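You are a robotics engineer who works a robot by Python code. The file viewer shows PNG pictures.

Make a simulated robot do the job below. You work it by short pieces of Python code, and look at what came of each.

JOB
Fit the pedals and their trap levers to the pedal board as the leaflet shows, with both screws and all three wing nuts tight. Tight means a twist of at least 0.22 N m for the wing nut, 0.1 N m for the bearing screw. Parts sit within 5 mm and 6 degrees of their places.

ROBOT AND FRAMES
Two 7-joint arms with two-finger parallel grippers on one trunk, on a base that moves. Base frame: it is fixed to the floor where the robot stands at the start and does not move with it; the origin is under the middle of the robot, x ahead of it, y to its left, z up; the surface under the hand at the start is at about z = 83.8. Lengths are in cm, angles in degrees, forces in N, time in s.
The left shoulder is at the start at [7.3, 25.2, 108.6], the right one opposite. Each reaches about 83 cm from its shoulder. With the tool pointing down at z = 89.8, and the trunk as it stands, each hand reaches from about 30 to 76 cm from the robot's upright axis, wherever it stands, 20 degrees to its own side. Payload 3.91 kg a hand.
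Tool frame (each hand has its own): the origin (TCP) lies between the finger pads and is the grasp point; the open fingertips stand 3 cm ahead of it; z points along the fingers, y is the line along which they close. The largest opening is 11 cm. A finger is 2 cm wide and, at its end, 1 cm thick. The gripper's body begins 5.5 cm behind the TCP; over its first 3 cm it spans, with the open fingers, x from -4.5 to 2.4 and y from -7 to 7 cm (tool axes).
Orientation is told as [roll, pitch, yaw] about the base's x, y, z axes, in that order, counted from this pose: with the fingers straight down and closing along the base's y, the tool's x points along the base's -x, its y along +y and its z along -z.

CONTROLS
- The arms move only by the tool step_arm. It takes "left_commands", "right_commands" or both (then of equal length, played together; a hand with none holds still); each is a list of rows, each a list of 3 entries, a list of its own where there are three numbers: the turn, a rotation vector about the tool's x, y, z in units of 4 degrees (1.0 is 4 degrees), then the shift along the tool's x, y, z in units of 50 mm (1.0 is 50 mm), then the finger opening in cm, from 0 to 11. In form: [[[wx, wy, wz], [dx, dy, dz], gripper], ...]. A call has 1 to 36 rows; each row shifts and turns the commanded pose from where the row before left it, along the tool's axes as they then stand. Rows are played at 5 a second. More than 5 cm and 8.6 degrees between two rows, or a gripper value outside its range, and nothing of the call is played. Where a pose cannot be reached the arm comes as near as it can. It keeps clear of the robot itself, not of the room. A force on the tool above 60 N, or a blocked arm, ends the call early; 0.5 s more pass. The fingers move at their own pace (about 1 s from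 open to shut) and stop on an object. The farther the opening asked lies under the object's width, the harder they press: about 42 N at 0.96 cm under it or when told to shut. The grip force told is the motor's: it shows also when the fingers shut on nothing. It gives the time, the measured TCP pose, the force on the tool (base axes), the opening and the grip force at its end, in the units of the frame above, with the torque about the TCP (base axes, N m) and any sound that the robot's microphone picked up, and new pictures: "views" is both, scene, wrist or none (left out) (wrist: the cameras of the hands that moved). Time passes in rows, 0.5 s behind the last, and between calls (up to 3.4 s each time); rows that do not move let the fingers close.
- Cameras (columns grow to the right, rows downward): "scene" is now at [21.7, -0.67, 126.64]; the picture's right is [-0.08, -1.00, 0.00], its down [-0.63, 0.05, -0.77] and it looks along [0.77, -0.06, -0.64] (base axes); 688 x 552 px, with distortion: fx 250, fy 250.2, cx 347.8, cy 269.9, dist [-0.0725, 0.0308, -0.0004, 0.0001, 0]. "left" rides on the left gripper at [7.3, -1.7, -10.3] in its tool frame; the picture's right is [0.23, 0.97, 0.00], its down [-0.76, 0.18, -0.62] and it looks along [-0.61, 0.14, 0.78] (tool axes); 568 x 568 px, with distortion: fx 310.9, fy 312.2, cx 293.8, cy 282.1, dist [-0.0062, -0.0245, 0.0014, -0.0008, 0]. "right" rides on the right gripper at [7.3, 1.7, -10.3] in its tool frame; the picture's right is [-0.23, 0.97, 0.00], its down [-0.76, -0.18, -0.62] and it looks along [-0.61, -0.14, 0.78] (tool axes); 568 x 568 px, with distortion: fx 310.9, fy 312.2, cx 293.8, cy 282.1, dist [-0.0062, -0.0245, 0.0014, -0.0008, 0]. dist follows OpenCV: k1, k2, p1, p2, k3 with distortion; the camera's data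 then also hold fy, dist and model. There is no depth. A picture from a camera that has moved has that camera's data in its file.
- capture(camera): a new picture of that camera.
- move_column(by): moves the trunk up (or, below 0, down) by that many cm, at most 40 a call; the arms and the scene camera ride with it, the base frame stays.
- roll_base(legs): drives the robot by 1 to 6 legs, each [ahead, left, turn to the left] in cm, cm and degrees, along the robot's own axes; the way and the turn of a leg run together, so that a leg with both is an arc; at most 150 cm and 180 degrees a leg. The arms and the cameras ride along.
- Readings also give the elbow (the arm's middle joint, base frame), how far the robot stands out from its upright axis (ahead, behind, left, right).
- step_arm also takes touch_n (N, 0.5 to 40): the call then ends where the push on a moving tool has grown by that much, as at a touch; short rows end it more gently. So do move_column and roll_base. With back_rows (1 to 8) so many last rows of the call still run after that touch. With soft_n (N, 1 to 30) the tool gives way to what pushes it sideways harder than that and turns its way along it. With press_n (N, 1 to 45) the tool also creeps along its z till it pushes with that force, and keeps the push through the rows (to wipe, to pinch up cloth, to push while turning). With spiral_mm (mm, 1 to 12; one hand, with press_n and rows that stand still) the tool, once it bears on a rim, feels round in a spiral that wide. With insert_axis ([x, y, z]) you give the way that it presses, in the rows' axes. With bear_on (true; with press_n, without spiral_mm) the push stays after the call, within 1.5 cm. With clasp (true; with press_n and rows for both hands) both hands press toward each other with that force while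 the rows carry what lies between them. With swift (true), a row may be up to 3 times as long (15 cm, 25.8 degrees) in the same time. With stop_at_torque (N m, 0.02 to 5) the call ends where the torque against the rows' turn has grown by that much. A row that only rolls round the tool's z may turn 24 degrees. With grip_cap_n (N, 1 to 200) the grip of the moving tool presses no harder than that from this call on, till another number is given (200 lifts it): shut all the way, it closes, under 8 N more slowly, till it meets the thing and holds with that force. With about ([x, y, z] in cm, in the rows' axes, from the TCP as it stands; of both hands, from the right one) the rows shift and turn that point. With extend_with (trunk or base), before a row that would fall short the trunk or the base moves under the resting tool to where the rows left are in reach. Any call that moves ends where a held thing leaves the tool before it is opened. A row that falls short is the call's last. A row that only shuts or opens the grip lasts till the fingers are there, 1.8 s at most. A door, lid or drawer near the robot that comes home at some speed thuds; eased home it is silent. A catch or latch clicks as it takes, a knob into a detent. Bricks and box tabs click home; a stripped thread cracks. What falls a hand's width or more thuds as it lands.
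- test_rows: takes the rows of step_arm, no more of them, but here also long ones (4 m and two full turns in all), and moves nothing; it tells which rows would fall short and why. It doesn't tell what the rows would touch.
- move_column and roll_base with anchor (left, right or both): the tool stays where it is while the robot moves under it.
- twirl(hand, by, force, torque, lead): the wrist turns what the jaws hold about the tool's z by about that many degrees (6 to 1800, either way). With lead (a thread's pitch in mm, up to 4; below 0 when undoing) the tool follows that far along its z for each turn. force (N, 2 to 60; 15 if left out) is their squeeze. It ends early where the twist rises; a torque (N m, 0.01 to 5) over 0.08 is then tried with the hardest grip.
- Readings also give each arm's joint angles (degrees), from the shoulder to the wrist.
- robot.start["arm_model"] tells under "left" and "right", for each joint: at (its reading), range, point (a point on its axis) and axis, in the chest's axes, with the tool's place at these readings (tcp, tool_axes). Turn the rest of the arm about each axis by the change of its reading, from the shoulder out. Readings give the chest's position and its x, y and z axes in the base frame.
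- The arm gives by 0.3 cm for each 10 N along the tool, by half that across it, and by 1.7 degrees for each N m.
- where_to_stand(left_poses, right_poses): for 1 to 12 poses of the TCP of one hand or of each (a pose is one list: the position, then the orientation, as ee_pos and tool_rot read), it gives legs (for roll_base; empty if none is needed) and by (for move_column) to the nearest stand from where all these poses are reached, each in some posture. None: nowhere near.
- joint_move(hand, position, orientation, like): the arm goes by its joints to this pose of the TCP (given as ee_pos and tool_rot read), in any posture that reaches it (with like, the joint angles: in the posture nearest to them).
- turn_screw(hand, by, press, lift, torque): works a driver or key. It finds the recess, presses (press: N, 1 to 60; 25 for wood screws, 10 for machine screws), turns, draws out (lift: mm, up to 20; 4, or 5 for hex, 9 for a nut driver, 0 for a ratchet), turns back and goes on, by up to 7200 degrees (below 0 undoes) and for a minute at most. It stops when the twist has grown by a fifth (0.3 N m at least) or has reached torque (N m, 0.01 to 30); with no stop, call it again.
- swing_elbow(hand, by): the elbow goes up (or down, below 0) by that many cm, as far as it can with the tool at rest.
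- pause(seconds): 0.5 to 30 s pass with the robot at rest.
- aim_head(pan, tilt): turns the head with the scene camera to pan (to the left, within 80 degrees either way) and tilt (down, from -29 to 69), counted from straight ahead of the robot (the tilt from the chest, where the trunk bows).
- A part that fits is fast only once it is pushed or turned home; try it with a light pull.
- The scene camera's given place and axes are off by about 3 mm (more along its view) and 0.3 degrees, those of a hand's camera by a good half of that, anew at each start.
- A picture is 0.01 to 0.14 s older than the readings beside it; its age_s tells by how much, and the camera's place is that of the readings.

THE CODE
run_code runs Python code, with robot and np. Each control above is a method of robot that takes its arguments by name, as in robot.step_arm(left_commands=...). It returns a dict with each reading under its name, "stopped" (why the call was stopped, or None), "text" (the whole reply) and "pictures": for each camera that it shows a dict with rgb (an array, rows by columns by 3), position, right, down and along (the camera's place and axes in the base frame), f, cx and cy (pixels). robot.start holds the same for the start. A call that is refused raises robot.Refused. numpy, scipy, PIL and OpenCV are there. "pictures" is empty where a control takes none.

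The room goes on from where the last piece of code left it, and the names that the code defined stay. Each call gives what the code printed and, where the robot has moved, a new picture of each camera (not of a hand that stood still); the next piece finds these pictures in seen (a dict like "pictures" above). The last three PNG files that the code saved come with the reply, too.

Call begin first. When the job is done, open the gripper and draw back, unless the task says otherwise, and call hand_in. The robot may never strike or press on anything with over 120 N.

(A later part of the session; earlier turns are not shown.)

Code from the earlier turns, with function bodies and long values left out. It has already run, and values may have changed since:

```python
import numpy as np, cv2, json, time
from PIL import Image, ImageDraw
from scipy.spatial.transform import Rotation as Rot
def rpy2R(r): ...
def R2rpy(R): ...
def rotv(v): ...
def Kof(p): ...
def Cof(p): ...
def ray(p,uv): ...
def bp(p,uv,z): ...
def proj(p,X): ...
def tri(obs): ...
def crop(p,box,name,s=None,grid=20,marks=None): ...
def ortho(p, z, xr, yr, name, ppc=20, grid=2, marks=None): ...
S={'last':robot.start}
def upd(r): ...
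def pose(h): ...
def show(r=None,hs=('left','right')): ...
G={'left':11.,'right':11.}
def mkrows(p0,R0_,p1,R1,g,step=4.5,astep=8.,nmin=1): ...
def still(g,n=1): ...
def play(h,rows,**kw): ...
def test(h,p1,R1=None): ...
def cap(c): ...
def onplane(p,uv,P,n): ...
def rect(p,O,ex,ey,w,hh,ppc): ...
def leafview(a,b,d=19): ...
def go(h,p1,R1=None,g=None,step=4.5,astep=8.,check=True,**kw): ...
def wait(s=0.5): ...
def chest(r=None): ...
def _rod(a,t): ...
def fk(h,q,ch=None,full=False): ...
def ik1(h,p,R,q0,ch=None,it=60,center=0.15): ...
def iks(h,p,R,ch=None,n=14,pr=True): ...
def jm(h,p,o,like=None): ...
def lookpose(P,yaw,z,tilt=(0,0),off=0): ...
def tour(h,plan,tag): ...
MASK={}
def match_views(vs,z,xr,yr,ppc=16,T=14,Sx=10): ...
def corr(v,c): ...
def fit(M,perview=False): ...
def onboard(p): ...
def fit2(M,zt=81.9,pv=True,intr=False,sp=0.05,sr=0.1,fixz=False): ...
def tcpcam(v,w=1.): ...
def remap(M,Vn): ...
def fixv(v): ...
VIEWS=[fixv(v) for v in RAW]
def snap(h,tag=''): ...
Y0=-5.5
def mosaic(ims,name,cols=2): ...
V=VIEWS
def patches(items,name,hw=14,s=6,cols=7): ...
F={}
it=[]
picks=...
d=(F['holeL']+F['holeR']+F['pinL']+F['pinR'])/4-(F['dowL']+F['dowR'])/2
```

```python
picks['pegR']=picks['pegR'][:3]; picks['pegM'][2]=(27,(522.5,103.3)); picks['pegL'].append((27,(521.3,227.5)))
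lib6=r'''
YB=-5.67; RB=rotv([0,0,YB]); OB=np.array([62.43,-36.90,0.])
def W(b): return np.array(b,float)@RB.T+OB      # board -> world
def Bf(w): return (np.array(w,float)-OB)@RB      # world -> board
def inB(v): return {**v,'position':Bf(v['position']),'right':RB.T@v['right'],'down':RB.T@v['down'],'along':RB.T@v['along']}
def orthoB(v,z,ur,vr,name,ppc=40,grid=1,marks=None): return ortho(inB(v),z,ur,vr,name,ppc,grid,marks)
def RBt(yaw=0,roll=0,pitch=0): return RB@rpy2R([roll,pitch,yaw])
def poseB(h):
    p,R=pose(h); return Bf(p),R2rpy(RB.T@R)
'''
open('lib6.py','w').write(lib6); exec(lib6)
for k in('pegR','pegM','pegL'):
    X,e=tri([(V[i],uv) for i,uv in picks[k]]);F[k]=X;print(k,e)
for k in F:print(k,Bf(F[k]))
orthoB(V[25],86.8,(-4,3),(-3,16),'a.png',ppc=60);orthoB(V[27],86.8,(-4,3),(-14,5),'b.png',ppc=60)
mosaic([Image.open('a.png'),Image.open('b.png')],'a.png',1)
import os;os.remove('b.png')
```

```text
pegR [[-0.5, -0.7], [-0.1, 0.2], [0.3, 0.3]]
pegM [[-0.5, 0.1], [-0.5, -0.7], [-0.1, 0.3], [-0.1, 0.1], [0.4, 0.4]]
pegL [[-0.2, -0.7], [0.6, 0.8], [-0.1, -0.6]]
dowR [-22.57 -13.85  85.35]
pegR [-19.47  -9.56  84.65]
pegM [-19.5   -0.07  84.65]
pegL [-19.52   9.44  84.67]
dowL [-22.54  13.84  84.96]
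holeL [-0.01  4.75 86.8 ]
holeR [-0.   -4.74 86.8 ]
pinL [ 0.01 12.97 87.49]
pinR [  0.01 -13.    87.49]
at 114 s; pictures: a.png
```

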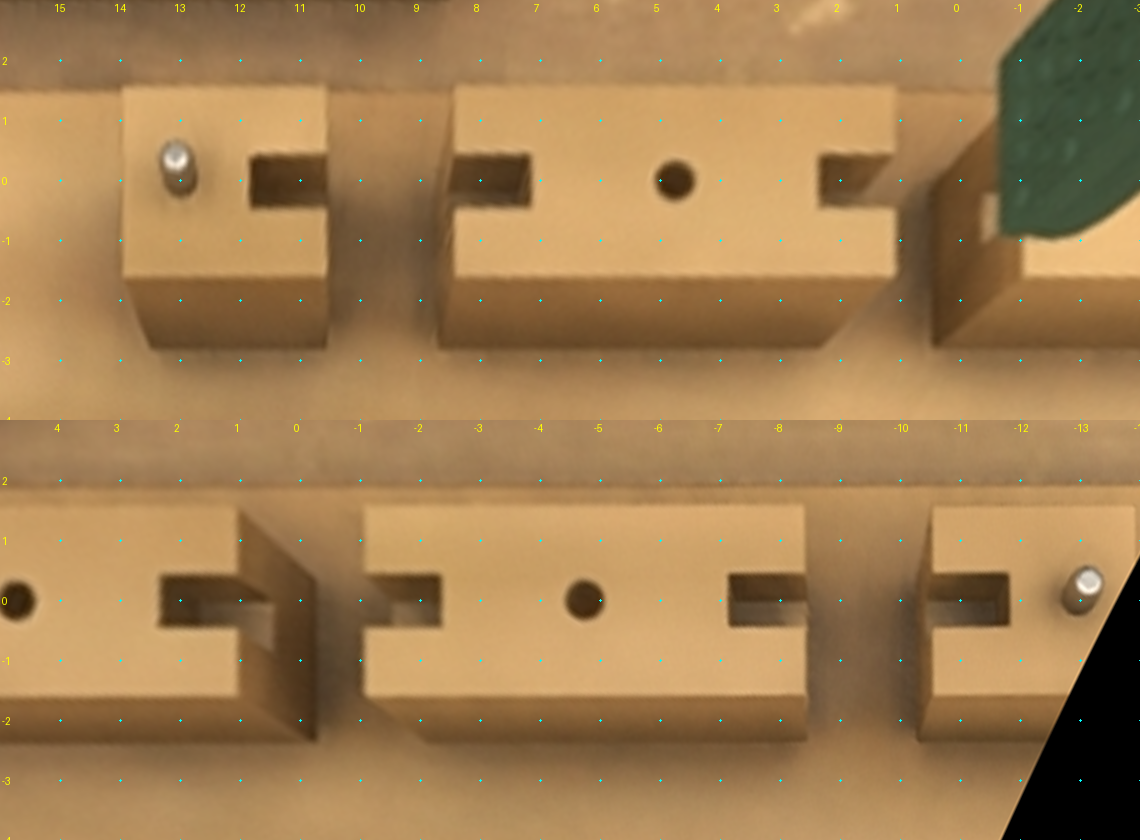

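```python
lib7=r'''
def goB(h,b,yaw=None,g=None,roll=0,pitch=0,**kw):
    return go(h,W(b),None if yaw is None else RBt(yaw,roll,pitch),g,**kw)
def rel(h,d,g=None,step=4.5,frame='B',rot=None,nmin=1,**kw):
    # shift of the commanded pose, in board axes (B) or tool axes (T); rot: rotation vector in the same axes
    p,R=pose(h); M=RB if frame=='B' else R
    R1=R if rot is None else M@rotv(rot)@M.T@R
    return play(h,mkrows(p,R,p+M@np.array(d,float),R1,G[h] if g is None else g,step,8.,nmin),**kw)
def grip(h,g,**kw):
    return play(h,still(g,1),**kw)
def st(h,lab=''):
    r=S['last'];p,o=poseB(h)
    print(lab,h[0],'B',p,o,'F',RB.T@r[h+'_force'],'M',RB.T@r[h+'_moment'],'w',r[h+'_grip_width'],'g',r[h+'_grasp_force'],r['stopped'] or '')
    extra=[l for l in r['text'].split('\n') if not l.startswith(('time_s','left_','right_','trunk','robot x','stands','chest','head'))]
    if extra: print('   ',extra)
def inT(v): return {**v,'position':v['R'].T@(v['position']-v['tcp']),'right':v['R'].T@v['right'],'down':v['R'].T@v['down'],'along':v['R'].T@v['along']}
def look(h,tag=''):
    wait(0.5); return snap(h,tag)
'''
open('lib7.py','w').write(lib7); exec(lib7)
go('right',[46,-35,100],[0,0,YB])
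print(Bf([36,-13.5,0]))
goB('right',[-28.5,13,90],0,g=0)
v=look('right'); st('right')
goB('right',[-28.5,13,85.6],0)
rel('right',[0,0,-1.5],step=0.1,touch_n=3); st('right','touch'); v2=look('right'); st('right');print(v2['tcp'])
rel('right',[0,0,5])
mk=proj(inT(v),[[1,0,3],[-1,0,3],[0,0,3],[1,1,3],[1,-1,3],[1,0,0]])
crop(v,(200,150,400,350),'a.png',s=5,marks=mk)
```

```text
[-28.61  20.67   0.  ]
 r B [-28.53  12.95  89.99] [ 0.    0.2  -0.03] F [0.36 0.44 0.5 ] M [-0.01 -0.01 -0.01] w 0.01 g 30.5 
STOP stopped in row 10 (right hand): the force on the tool changed by as much as was asked; the commanded pose now lies on the row's line, as far along as the tool got
touch r B [-28.47  12.91  84.99] [-0.1  -0.2  -0.03] F [ 0.58 -0.75  0.5 ] M [-0.01 -0.01  0.  ] w 0.01 g 31.0 stopped in row 10 (right hand): the force on the tool changed by as much as was asked; the commanded pose now lies on the row's line, as far along as the tool got
    ["right joints allow a turn about the tool's z of: [60.0, -280.0]", "stopped in row 10 (right hand): the force on the tool changed by as much as was asked; the commanded pose now lies on the row's line, as far along as the tool got"]
 r B [-28.47  12.91  85.  ] [-0.1  -0.3   0.07] F [ 0.09  0.11 -0.4 ] M [-0.01  0.04  0.02] w 0.01 g 30.7 
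[ 35.3  -21.19  85.02]
at 122 s; pictures: scene, right, a.png
```

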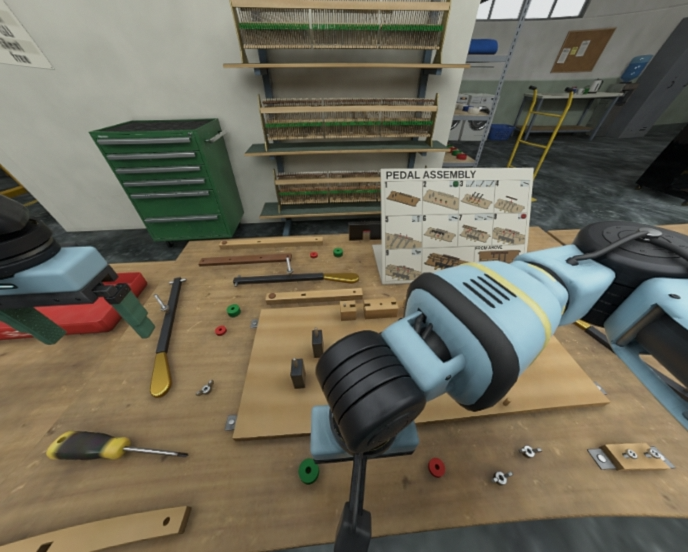

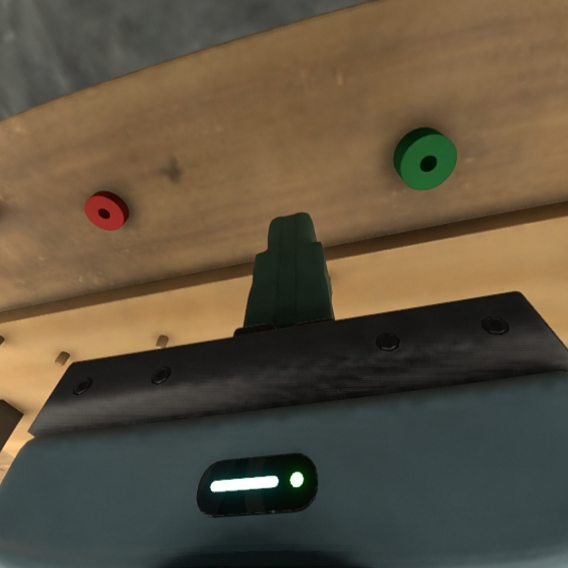

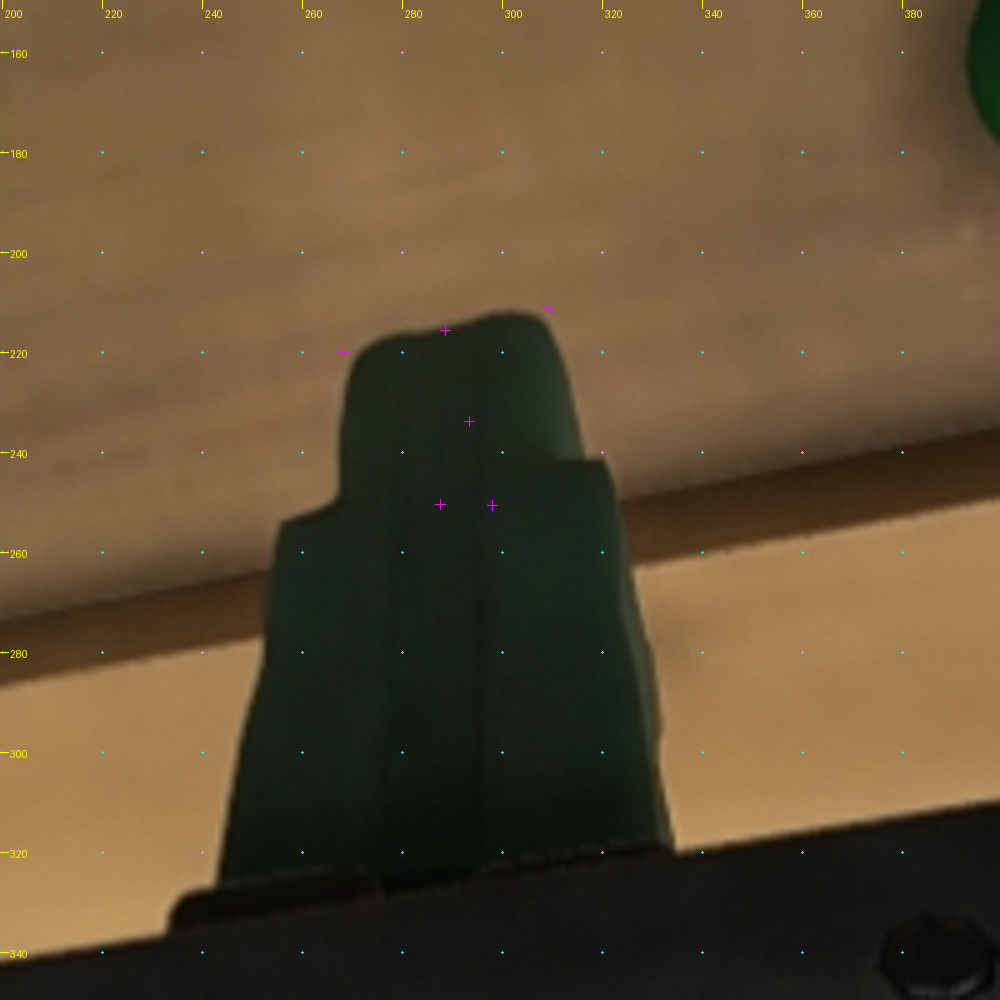

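```python
lib8=r'''
def darkblob(v,uv,r=12,frac=0.5,ch=None,sign=1):
    im=v['rgb'].astype(np.float32); g=im.max(2) if ch is None else im[...,ch]
    g=g*sign
    u0,v0=int(round(uv[0])),int(round(uv[1])); x0,y0=max(u0-r,0),max(v0-r,0)
    w=g[y0:v0+r+1,x0:u0+r+1]; s=4
    w=cv2.resize(cv2.GaussianBlur(w,(0,0),0.6),None,fx=s,fy=s,interpolation=cv2.INTER_CUBIC)
    yy,xx=np.mgrid[:w.shape[0],:w.shape[1]]; X=x0+(xx+.5)/s-.5;Y=y0+(yy+.5)/s-.5
    rr=np.hypot(X-uv[0],Y-uv[1])
    k=np.where(rr<r*0.6,w,1e9).argmin(); lo=w.flat[k]; hi=np.median(w[(rr>r*0.75)&(rr<r)])
    n,lab=cv2.connectedComponents((w<lo+(hi-lo)*frac).astype(np.uint8)); m=lab==lab.flat[k]
    return np.array([X[m].mean(),Y[m].mean()]),2*np.sqrt(m.sum()/np.pi)/s
def triB(obs):
    X,e=tri(obs); return Bf(X),e
def bpB(v,uv,z): return Bf(bp(v,uv,z))
def prB(v,b): return proj(v,W(b))
def circ(c,r,n=16): 
    t=np.arange(n)*2*np.pi/n; return np.array(c)+r*np.c_[np.cos(t),np.sin(t),0*t]
'''
open('lib8.py','w').write(lib8); exec(lib8)
v=look('right')
goB('right',[-27,20.5,92],0,g=6);v3=look('right')
for nm,uv in(('green',(428,163)),('red',(104,213))):
    a,d=darkblob(v,uv,r=14 if nm=='green' else 10);X=bp(v,a,82.8);obs=[(v,a)]
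    for o in (v2,v3):
        q=proj(o,X)
        if 10<q[0]<558 and 10<q[1]<558 and MASK['right'][int(q[1]),int(q[0])]: obs.append((o,darkblob(o,q,r=14 if nm=='green' else 10)[0]))
    print(nm,d,[o[1] for o in obs],triB(obs) if len(obs)>1 else Bf(X))
orthoB(v3,83.1,(-33,-25),(16,25),'a.png',ppc=80)
```

```text
green 16.109069951779816 [array([427.87, 164.13]), array([287.32, 160.7 ])] (array([-28.98,  20.52,  83.36]), [[0.1, -0.6], [-0.0, 0.6]])
red 10.422247773883452 [array([103.45, 213.94]), array([ 57.45, 260.16]), array([ 15.34, 208.72])] (array([-30.09,   1.02,  82.56]), [[-0.3, -0.1], [0.7, -0.0], [-0.3, 0.1]])
at 123 s; pictures: scene, right, a.png
```

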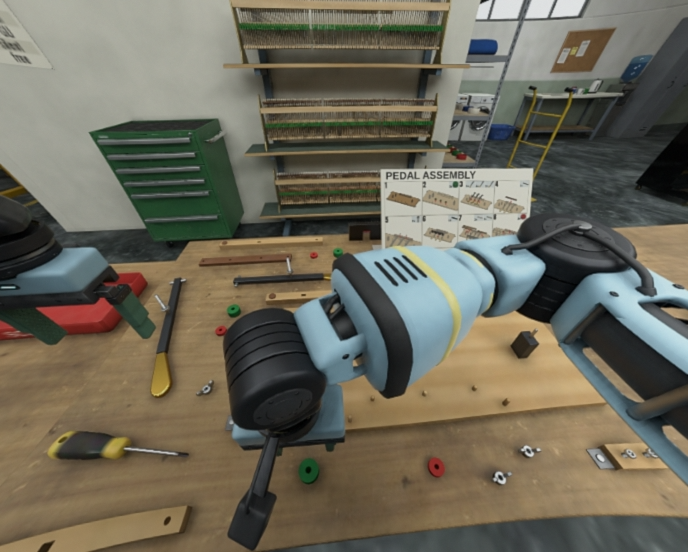

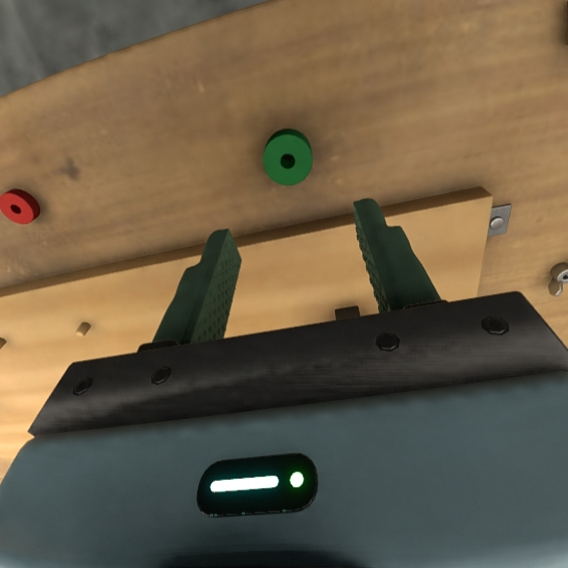

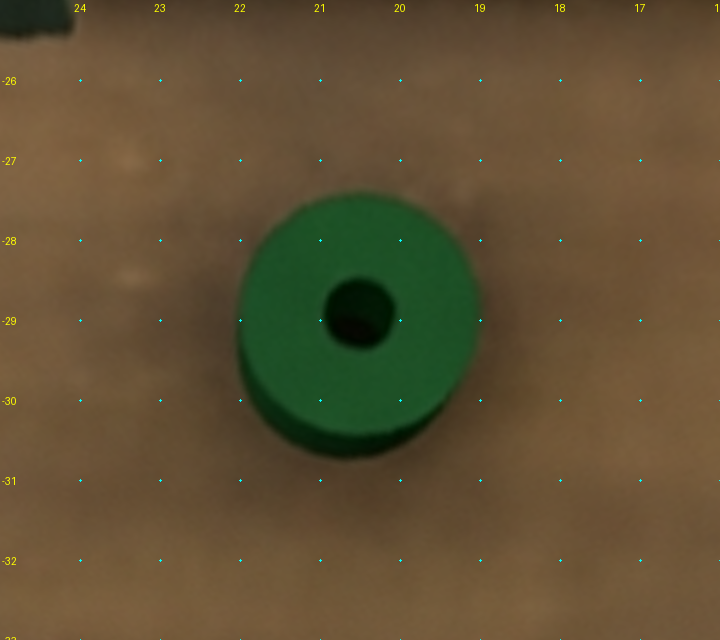

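```python
lib9=r'''
def fine(h,b,R=None,tol=0.08,atol=0.35,n=2,g=None):
    for k in range(n+1):
        v=look(h)
        e=np.array(b,float)-Bf(v['tcp'])
        rv=np.zeros(3) if R is None else Rot.from_matrix(RB.T@R@v['R'].T@RB).as_rotvec(degrees=True)
        if (np.linalg.norm(e)<tol and np.linalg.norm(rv)<atol) or k==n: break
        rel(h,e*0.85,rot=rv*0.85 if np.linalg.norm(rv)>=atol else None,g=g)
    return v
def stq(h,lab=''):
    r=S['last'];p,o=poseB(h)
    print(lab,h[0],'B',p,np.round(o,1),'F',np.round(RB.T@r[h+'_force'],1),'M',RB.T@r[h+'_moment'],'w',r[h+'_grip_width'],'g',r[h+'_grasp_force'])
    extra=[l for l in r['text'].split('\n') if not l.startswith(('time_s','left_','right_','trunk','robot x','stands','chest','head','right joints allow','left joints allow','stopped in'))]
    if extra: print('   ',extra)
st=stq
def inhand(v,uv,zt):
    t=inT(v); return bp(t,uv,zt)
'''
open('lib9.py','w').write(lib9); exec(lib9)
goB('right',[-28.95,20.5,87.5],0,g=5)
goB('right',[-28.95,20.5,85.15],0,step=1.5)
v=fine('right',[-28.95,20.5,85.15],RBt(0));st('right')
a,d=darkblob(v,prB(v,[-28.95,20.5,83.25]),r=20);print(bpB(v,a,83.25),Bf(v['tcp']))
grip('right',0,grip_cap_n=15);wait();st('right','grip')
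rel('right',[0,0,6],step=2);v=look('right');st('right')
a,d=darkblob(v,proj(inT(v),[0,0,1.9]),r=20);print(inhand(v,a,1.9))
```

```text
off right [0.18 0.02 0.28] 0.3
 r B [-28.98  20.45  85.14] [-0.3 -0.2 -0. ] F [ 0.   0.6 -0.4] M [-0.    0.01 -0.01] w 5.07 g 0.1
[-28.91  20.46  83.25] [-29.03  20.38  85.12]
grip r B [-28.98  20.45  85.14] [-0.3 -0.2 -0. ] F [-0.2 -0.6  0.3] M [-0.04  0.01  0.  ] w 2.91 g 12.0
 r B [-28.89  20.45  91.02] [-0.3 -0.2 -0. ] F [-0.1 -0.1 -0.1] M [-0.02  0.01 -0.01] w 2.91 g 12.0
[-0.13 -0.02  1.9 ]
at 132 s; pictures: scene, right
```

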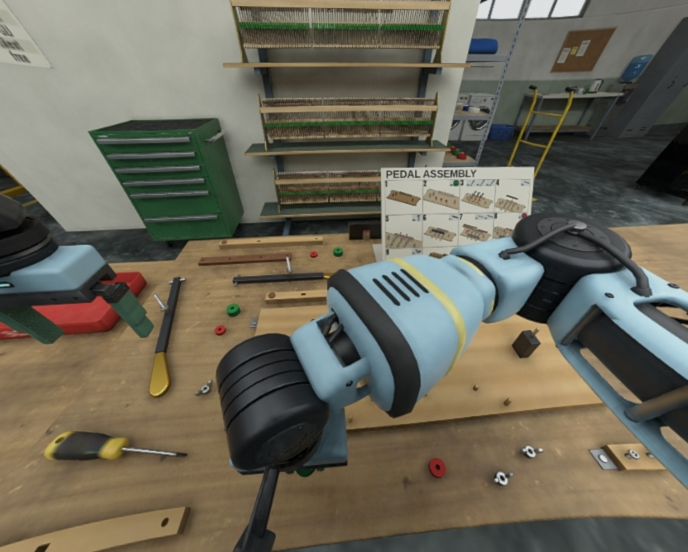

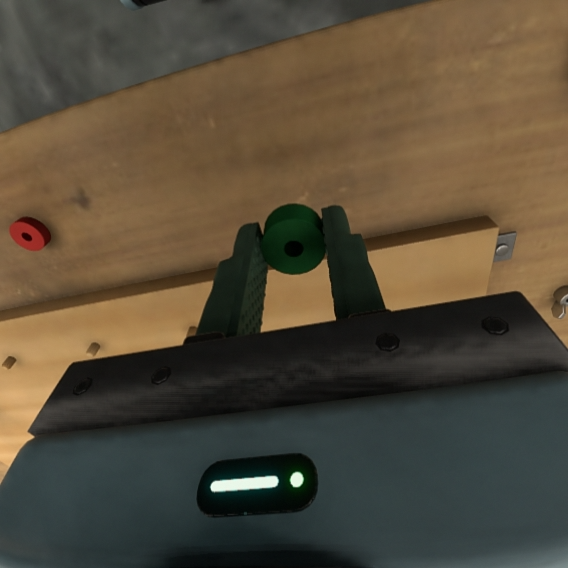

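```python
off=np.array([0.13,-0.02,0])
T=np.array([-19.5,-9.5,0])-off
goB('right',T+[0,0,92.5],0);v=fine('right',T+[0,0,92.5],RBt(0))
crop(v,(250,150,340,290),'a.png',s=6,marks=[prB(v,[-19.5,-9.5,84.65])])
goB('right',T+[0,0,88.4],0,step=2);v=fine('right',T+[0,0,88.4],RBt(0),tol=0.06);print(Bf(v['tcp'])+off)
rel('right',[0,0,-1.5],step=0.15,touch_n=3);st('right')
```

```text
[-19.5   -9.56  88.53]
STOP stopped in row 6 (right hand): the force on the tool changed by as much as was asked; the commanded pose now lies on the row's line, as far along as the tool got
 r B [-19.66  -9.45  87.87] [ 0.1  0.1 -0. ] F [-0.5  0.4  0.3] M [-0.02  0.01  0.  ] w 2.91 g 12.2
at 141 s; pictures: scene, right, a.png
```

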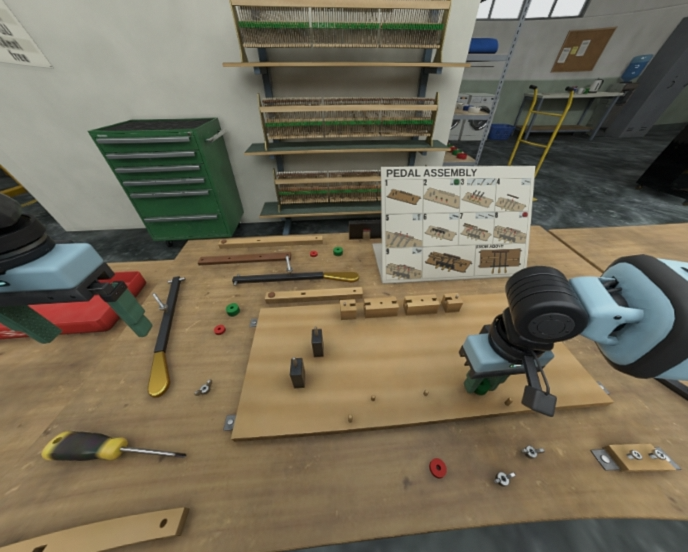

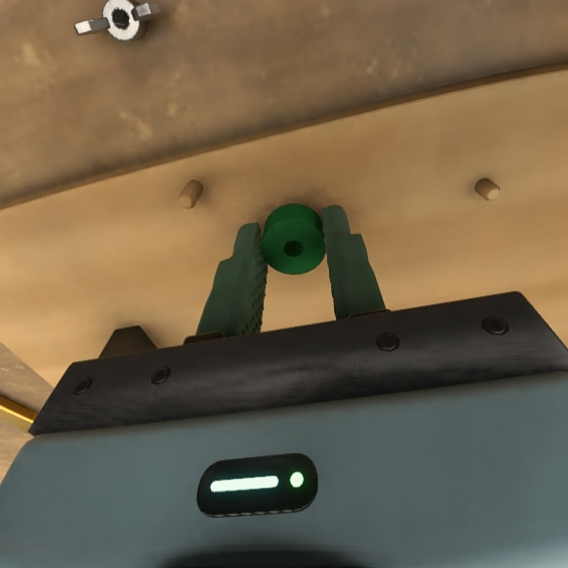

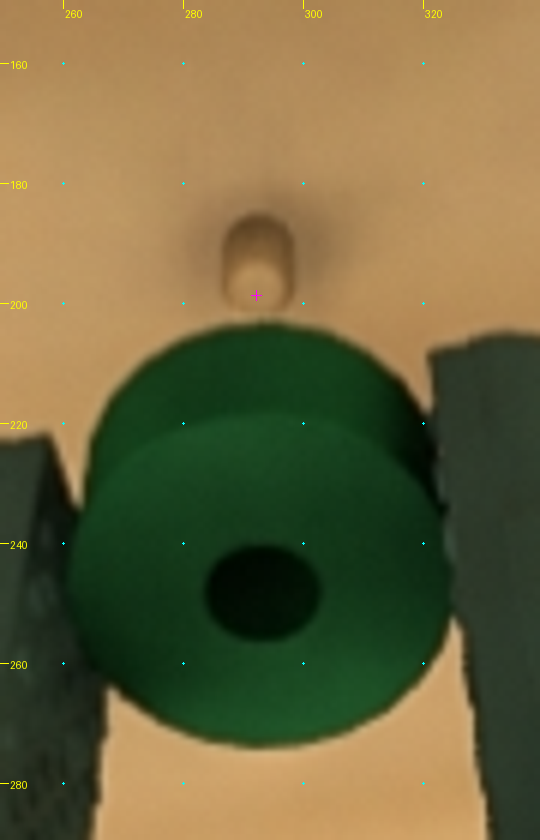

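```python
r=play('right',still(0,10),press_n=6,spiral_mm=3);st('right');v=look('right');print(Bf(v['tcp']))
a,d=darkblob(v,proj(inT(v),[0,0,1.9]),r=20);print(inhand(v,a,1.9))
```

```text
STOP stopped in row 10 (right hand): it sank and bears again, or is held from two sides; the commanded pose is now the measured one
 r B [-19.51  -9.45  86.75] [-0.5  0.1 -0. ] F [ 1.2 -1.2 -0.2] M [-0.02 -0.    0.03] w 2.91 g 12.3
    ['the right tool went since the first touch: [0.16, 0.02, -1.09]']
[-19.5   -9.54  86.8 ]
[-0.23 -0.07  1.9 ]
at 146 s; pictures: scene, right
```

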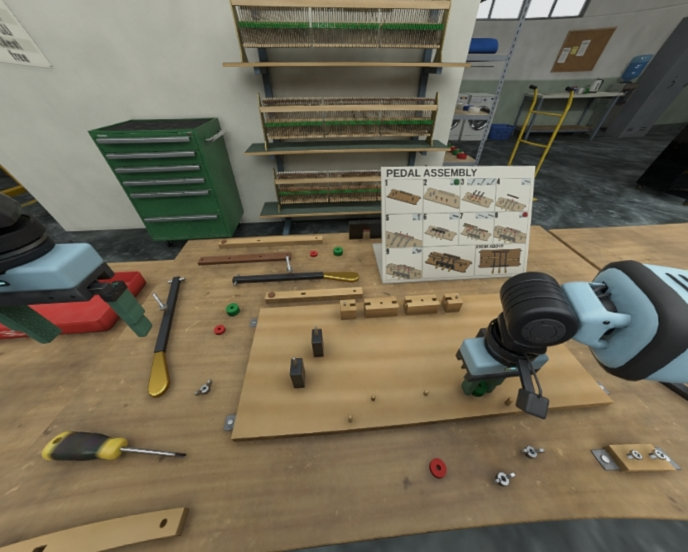

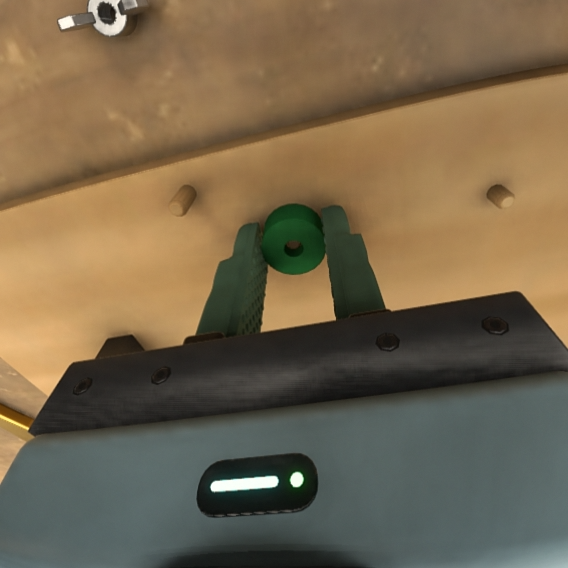

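```python
grip('right',4.5);rel('right',[0,0,6],step=2);v=look('right');st('right')
it=[]
for b,ids in(([-24.2,-33,83.5],(0,3,4,5,6)),([3.4,-33,83.5],(1,3,4,5,28))):
    for i in ids:
        q=prB(V[i],b);it.append((V[i],q,'%d %d,%d'%(i,round(q[0]),round(q[1])),[q]))
patches(it,'a.png',hw=16,s=6,cols=5)
```

```text
r B [-19.49  -9.54  92.87] [-0.5  0.1 -0. ] F [0.2 0.1 0.1] M [-0.02 -0.01  0.  ] w 4.53 g 0.0
at 148 s; pictures: scene, right, a.png
```

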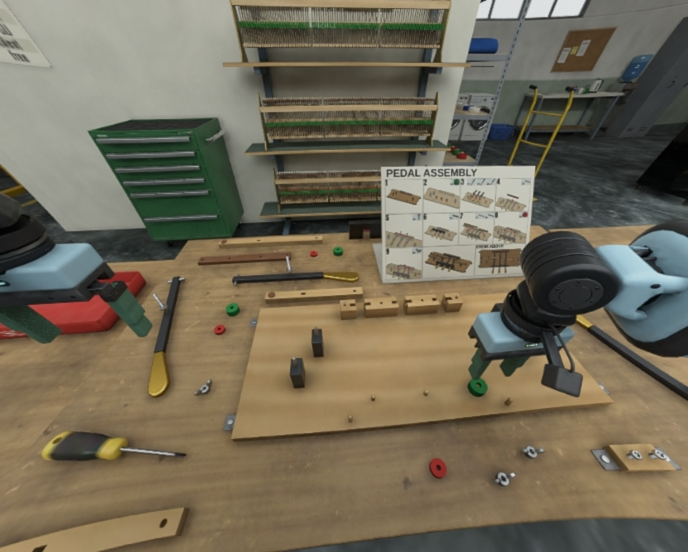

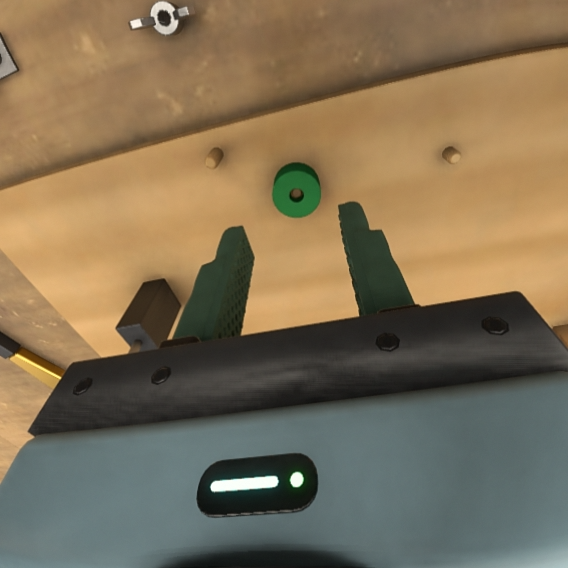

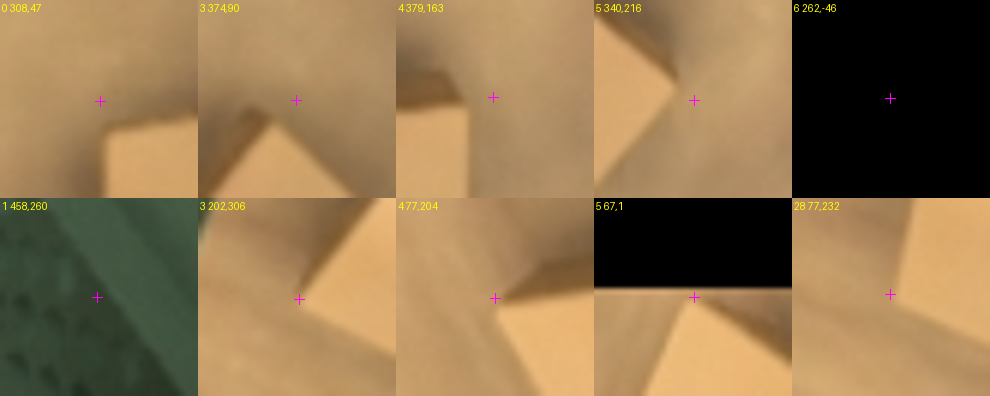

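```python
print(triB([(V[0],(308.8,52.3)),(V[3],(370,93.2)),(V[4],(374.5,163.8)),(V[5],(337.5,214.2))]))
print(bpB(v,darkblob(v,(296,195),r=12,ch=1)[0],85.0))
goB('right',[-14,-14,102],0)
print(poseB('left'),Bf(S['last']['robot x, y, heading'][:2]+[0]))
for b,pit in [([2,38,100],-10),([10,30,102],-25),([12,24,102],-35)]:
    print(b,test('left',W(b),RBt(0,0,pit)))
```

```text
(array([-23.89, -32.99,  83.4 ]), [[0.1, 0.3], [0.8, 0.7], [0.2, -0.8], [0.2, -0.1]])
[-19.38  -9.59  85.  ]
  off right [ 0.   -0.12 -0.28] 0.2
(array([-15.13,  47.52, 103.87]), array([ 0.  ,  0.1 , -0.03])) [-58.96  15.67   0.  ]
[2, 38, 100] every row is in reach
[10, 30, 102] every row is in reach
[12, 24, 102] every row is in reach
at 150 s; pictures: scene, right
```

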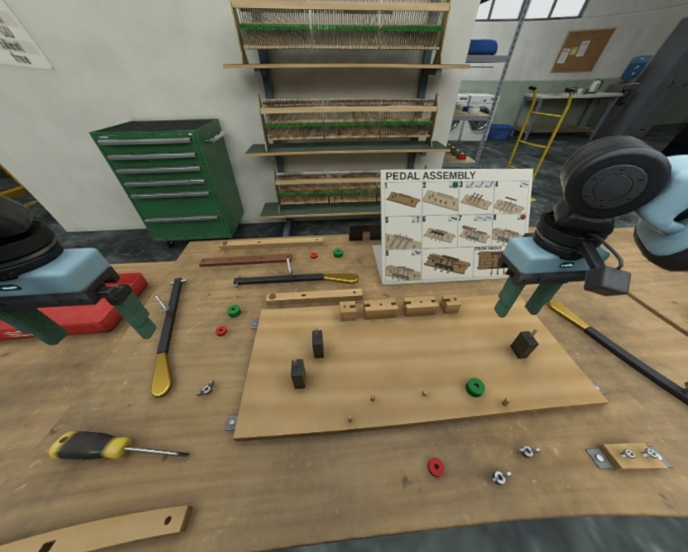

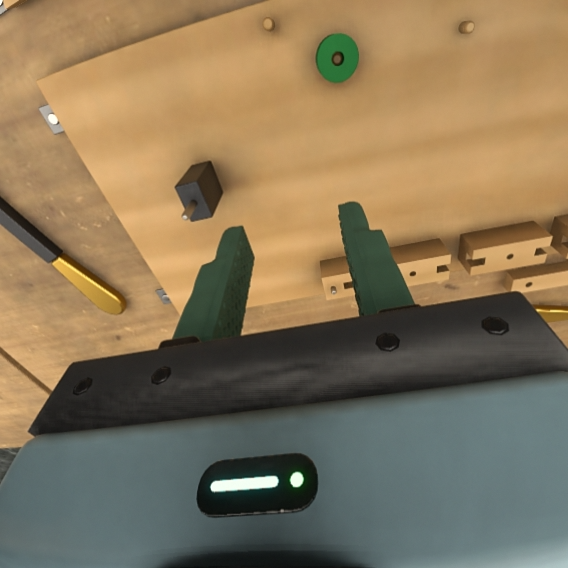

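```python
ids=[]
for b,pit in [([2,38,98],-5),([14,38,100],-25),([13,22,101],-35)]:
    goB('left',b,0,pitch=pit);ids.append(look('left')['id'])
print(ids)
orthoB(V[ids[1]],82.8,(4,42),(14,58),'a.png',ppc=24,grid=2)
orthoB(V[ids[2]],82.8,(4,42),(-8,36),'b.png',ppc=24,grid=2)
```

```text
off left [0.29 0.14 0.16] 0.2
[45, 46, 47]
at 155 s; pictures: scene, left, a.png, b.png
```

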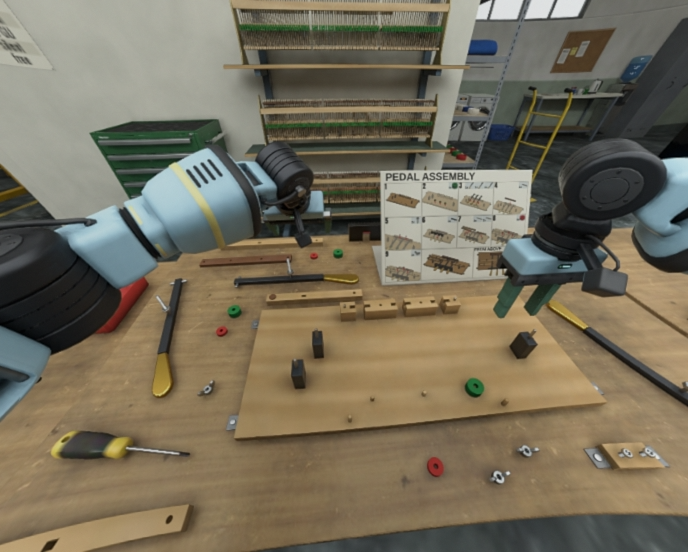

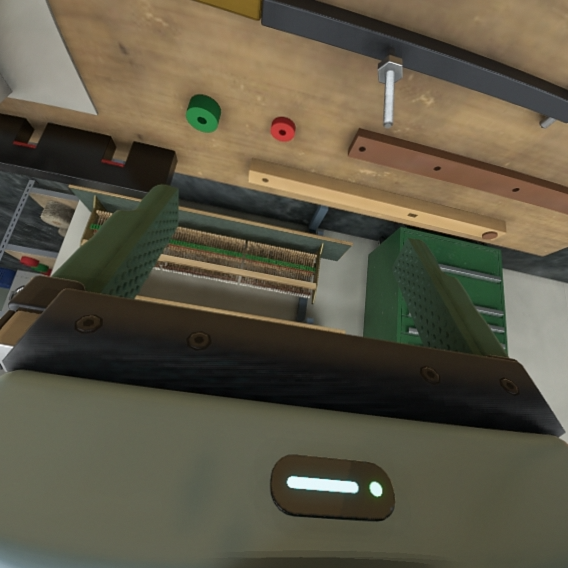

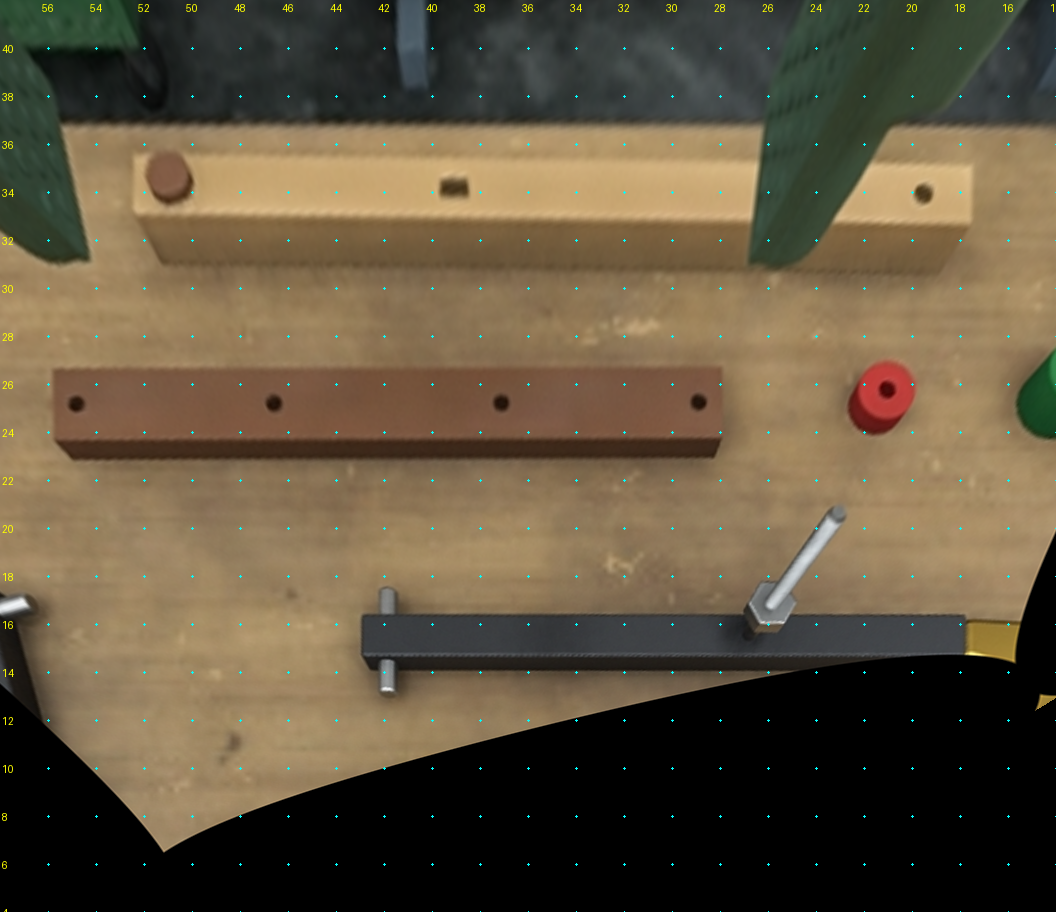

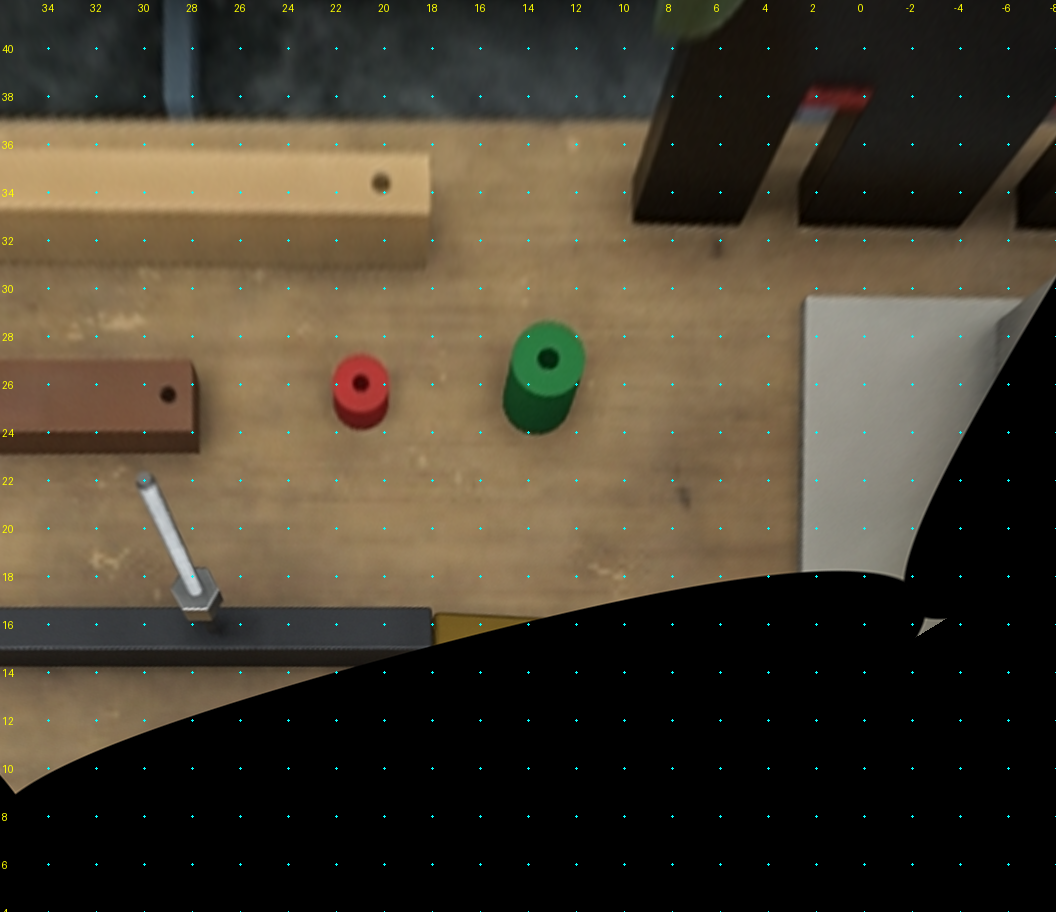

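```python
def wts(h,bs):
    ps=[list(map(float,np.r_[W(b[:3]),R2rpy(RBt(*b[3:]))])) for b in bs]
    r=robot.where_to_stand(**{h+'_poses':ps})
    x,y,hd=S['last']['robot x, y, heading']
    if r.get('legs') is None: return r['text']
    for l in r['legs']:
        d=rotv([0,0,hd])@[l[0],l[1],0];x+=d[0];y+=d[1];hd+=l[2]
    return r['legs'],r['by'],Bf([x,y,0])[:2],round(hd-YB,1)
for b in ([26.4,13.2,85,0],[25,42,85,90],[33,35,85.5,90],[34.5,6,87,90],[40,35,86,90],[50,35,86,90],[65,35,86,90]):
    print(b,wts('left',[b]))
```

```text
[26.4, 13.2, 85, 0] ([[15.0, -22.5, 0.0], [0.0, 0.0, -15.0]], 0.0, array([-43.93,  -6.81]), -14.9)
[25, 42, 85, 90] ([[15.0, 0.0, 0.0], [0.0, 0.0, -15.0]], 0.0, array([-43.96,  15.69]), -14.9)
[33, 35, 85.5, 90] ([[120.0, 0.0, 0.0]], -30.0, array([61.04, 15.82]), 0.1)
[34.5, 6, 87, 90] ([[120.0, -22.5, 0.0]], -30.0, array([61.07, -6.68]), 0.1)
[40, 35, 86, 90] ([[120.0, 0.0, 0.0]], -30.0, array([61.04, 15.82]), 0.1)
[50, 35, 86, 90] ([[120.0, 0.0, 0.0]], -30.0, array([61.04, 15.82]), 0.1)
[65, 35, 86, 90] ([[120.0, -22.5, 0.0]], -30.0, array([61.07, -6.68]), 0.1)
at 155 s; pictures: scene
```

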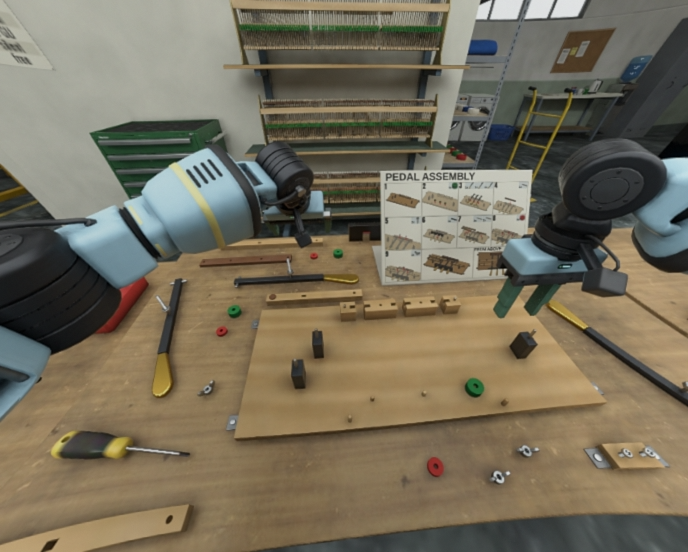

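```python
def colorblob(v,uv,kind,r=40):
    im=v['rgb'].astype(int);R_,G_,B_=im[...,0],im[...,1],im[...,2]
    m=((G_>R_*1.5)&(G_>B_*1.25)) if kind=='g' else ((R_>G_*1.9)&(R_>B_*1.9))
    yy,xx=np.mgrid[:568,:568];m&=np.hypot(xx-uv[0],yy-uv[1])<r
    return np.array([xx[m].mean(),yy[m].mean()]),m.sum()
def felt_loc(v,b,kind):
    z=83.36 if kind=='g' else 82.56; b=np.array([b[0],b[1],z])
    sc=311/np.linalg.norm(W(b)-v['position'])
    q,n=colorblob(v,prB(v,b),kind,r=sc*3)
    c=bpB(v,q,(z+81.8)/2);c[2]=z
    a,d=darkblob(v,prB(v,c),r=int(sc*(1.0 if kind=='g' else 0.8)))
    return bpB(v,a,z),d/sc,c
goB('left',[4,38,101],0)
b,d,c=felt_loc(V[45],[4.6,39.6],'g');print(b,d,c)
goB('left',[b[0]+1,b[1],91],0,g=5);v=look('left');b,d,c=felt_loc(v,b,'g');print(b,d,c)
def pick_felt(h,b,kind,yaw=0,zt=85.15,pitch=0):
    R=RBt(yaw,0,pitch);w=5 if kind=='g' else 4.4
    goB(h,[b[0],b[1],zt+2.5],yaw,g=w,pitch=pitch)
    goB(h,[b[0],b[1],zt+0.3],yaw,step=1.2,pitch=pitch)
    v=fine(h,[b[0],b[1],zt],R,n=3);print('tcp',Bf(v['tcp']))
    grip(h,0,grip_cap_n=15);v=look(h);st(h,'grip')
    z=83.36 if kind=='g' else 82.56
    a,d=darkblob(v,prB(v,[b[0],b[1],z]),r=20 if kind=='g' else 15);t=v['R'].T@(bp(v,a,z)-v['tcp']);print('hole top in tool',t)
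    rel(h,[0,0,8],step=2);v=look(h)
    a,d=darkblob(v,proj(inT(v),t),r=20 if kind=='g' else 15);t=inhand(v,a,t[2]);print('after lift',t);st(h)
    return t
t2=pick_felt('left',b,'g')
```

```text
[ 4.24 40.09 83.36] 0.8675163629964397 [ 4.26 40.1  83.36]
[ 4.18 40.07 83.36] 0.883643876914508 [ 4.2  40.07 83.36]
tcp [ 4.2  40.11 85.2 ]
grip l B [ 4.22 40.13 85.24] [-0.1  0.   0.2] F [ 0.3 -0.7  0.5] M [-0.01 -0.01 -0.01] w 2.89 g 12.3
hole top in tool [-0.05  0.    1.84]
after lift [-0.04 -0.    1.84]
 l B [ 4.3  40.13 93.01] [-0.1  0.   0.2] F [-0.6 -1.   0.5] M [ 0.   -0.02  0.03] w 2.89 g 12.2
at 167 s; pictures: scene, left
```

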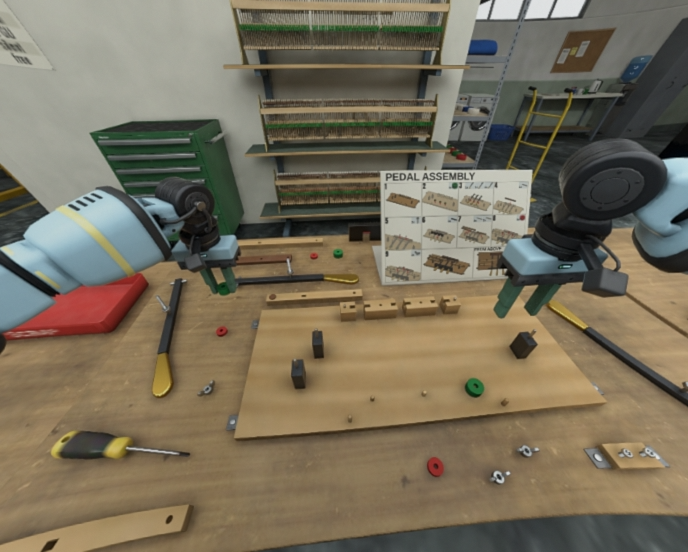

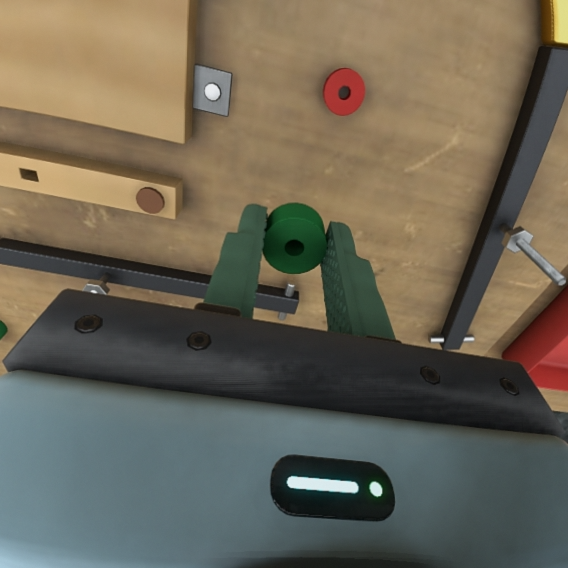

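```python
goB('right',[-14,-28,102],0)
def place_felt(h,peg,t,yaw=0,pitch=0,hgt=1.56,ztop=84.65,zhover=92.5):
    R=RBt(yaw,0,pitch);off=RB.T@R@t;off[2]-=hgt   # underside centre from TCP
    T=np.array([peg[0],peg[1],ztop])-off
    goB(h,[T[0],T[1],zhover],yaw,pitch=pitch);v=look(h)
    crop(v,(250,150,340,290),'a.png',s=5,marks=[prB(v,[peg[0],peg[1],ztop])])
    goB(h,T+[0,0,0.6],yaw,pitch=pitch,step=1.5);v=fine(h,T+[0,0,0.5],R,tol=0.06);print('underside',Bf(v['tcp'])+off)
    ax=(R.T@[0,0,-1]).tolist()
    play(h,still(0,10),press_n=6,spiral_mm=3,insert_axis=ax);st(h);v=look(h);print('underside',Bf(v['tcp'])+off)
    return (Bf(v['tcp'])+off)
rel('left',[0,0,7]);goB('left',[-19.5,0,99],0)
e=place_felt('left',[-19.5,0],t2)
```

```text
off right [-0.04  0.05  0.31] 0.4
  off left [-0.06  0.25  0.24] 0.1
  off left [-0.17 -0.15 -0.29] 0.2
underside [-19.59   0.06  85.23]
STOP stopped in row 10 (left hand): it sank and bears again, or is held from two sides; the commanded pose is now the measured one
 l B [-19.39  -0.15  87.02] [0.1 0.8 0.3] F [-3.2  1.2 -2.1] M [0.01 0.06 0.01] w 2.89 g 11.9
    ['the left tool went since the first touch: [0.05, -0.11, 0.02]']
underside [-19.43  -0.1   83.6 ]
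at 184 s; pictures: scene, right, left, a.png
```

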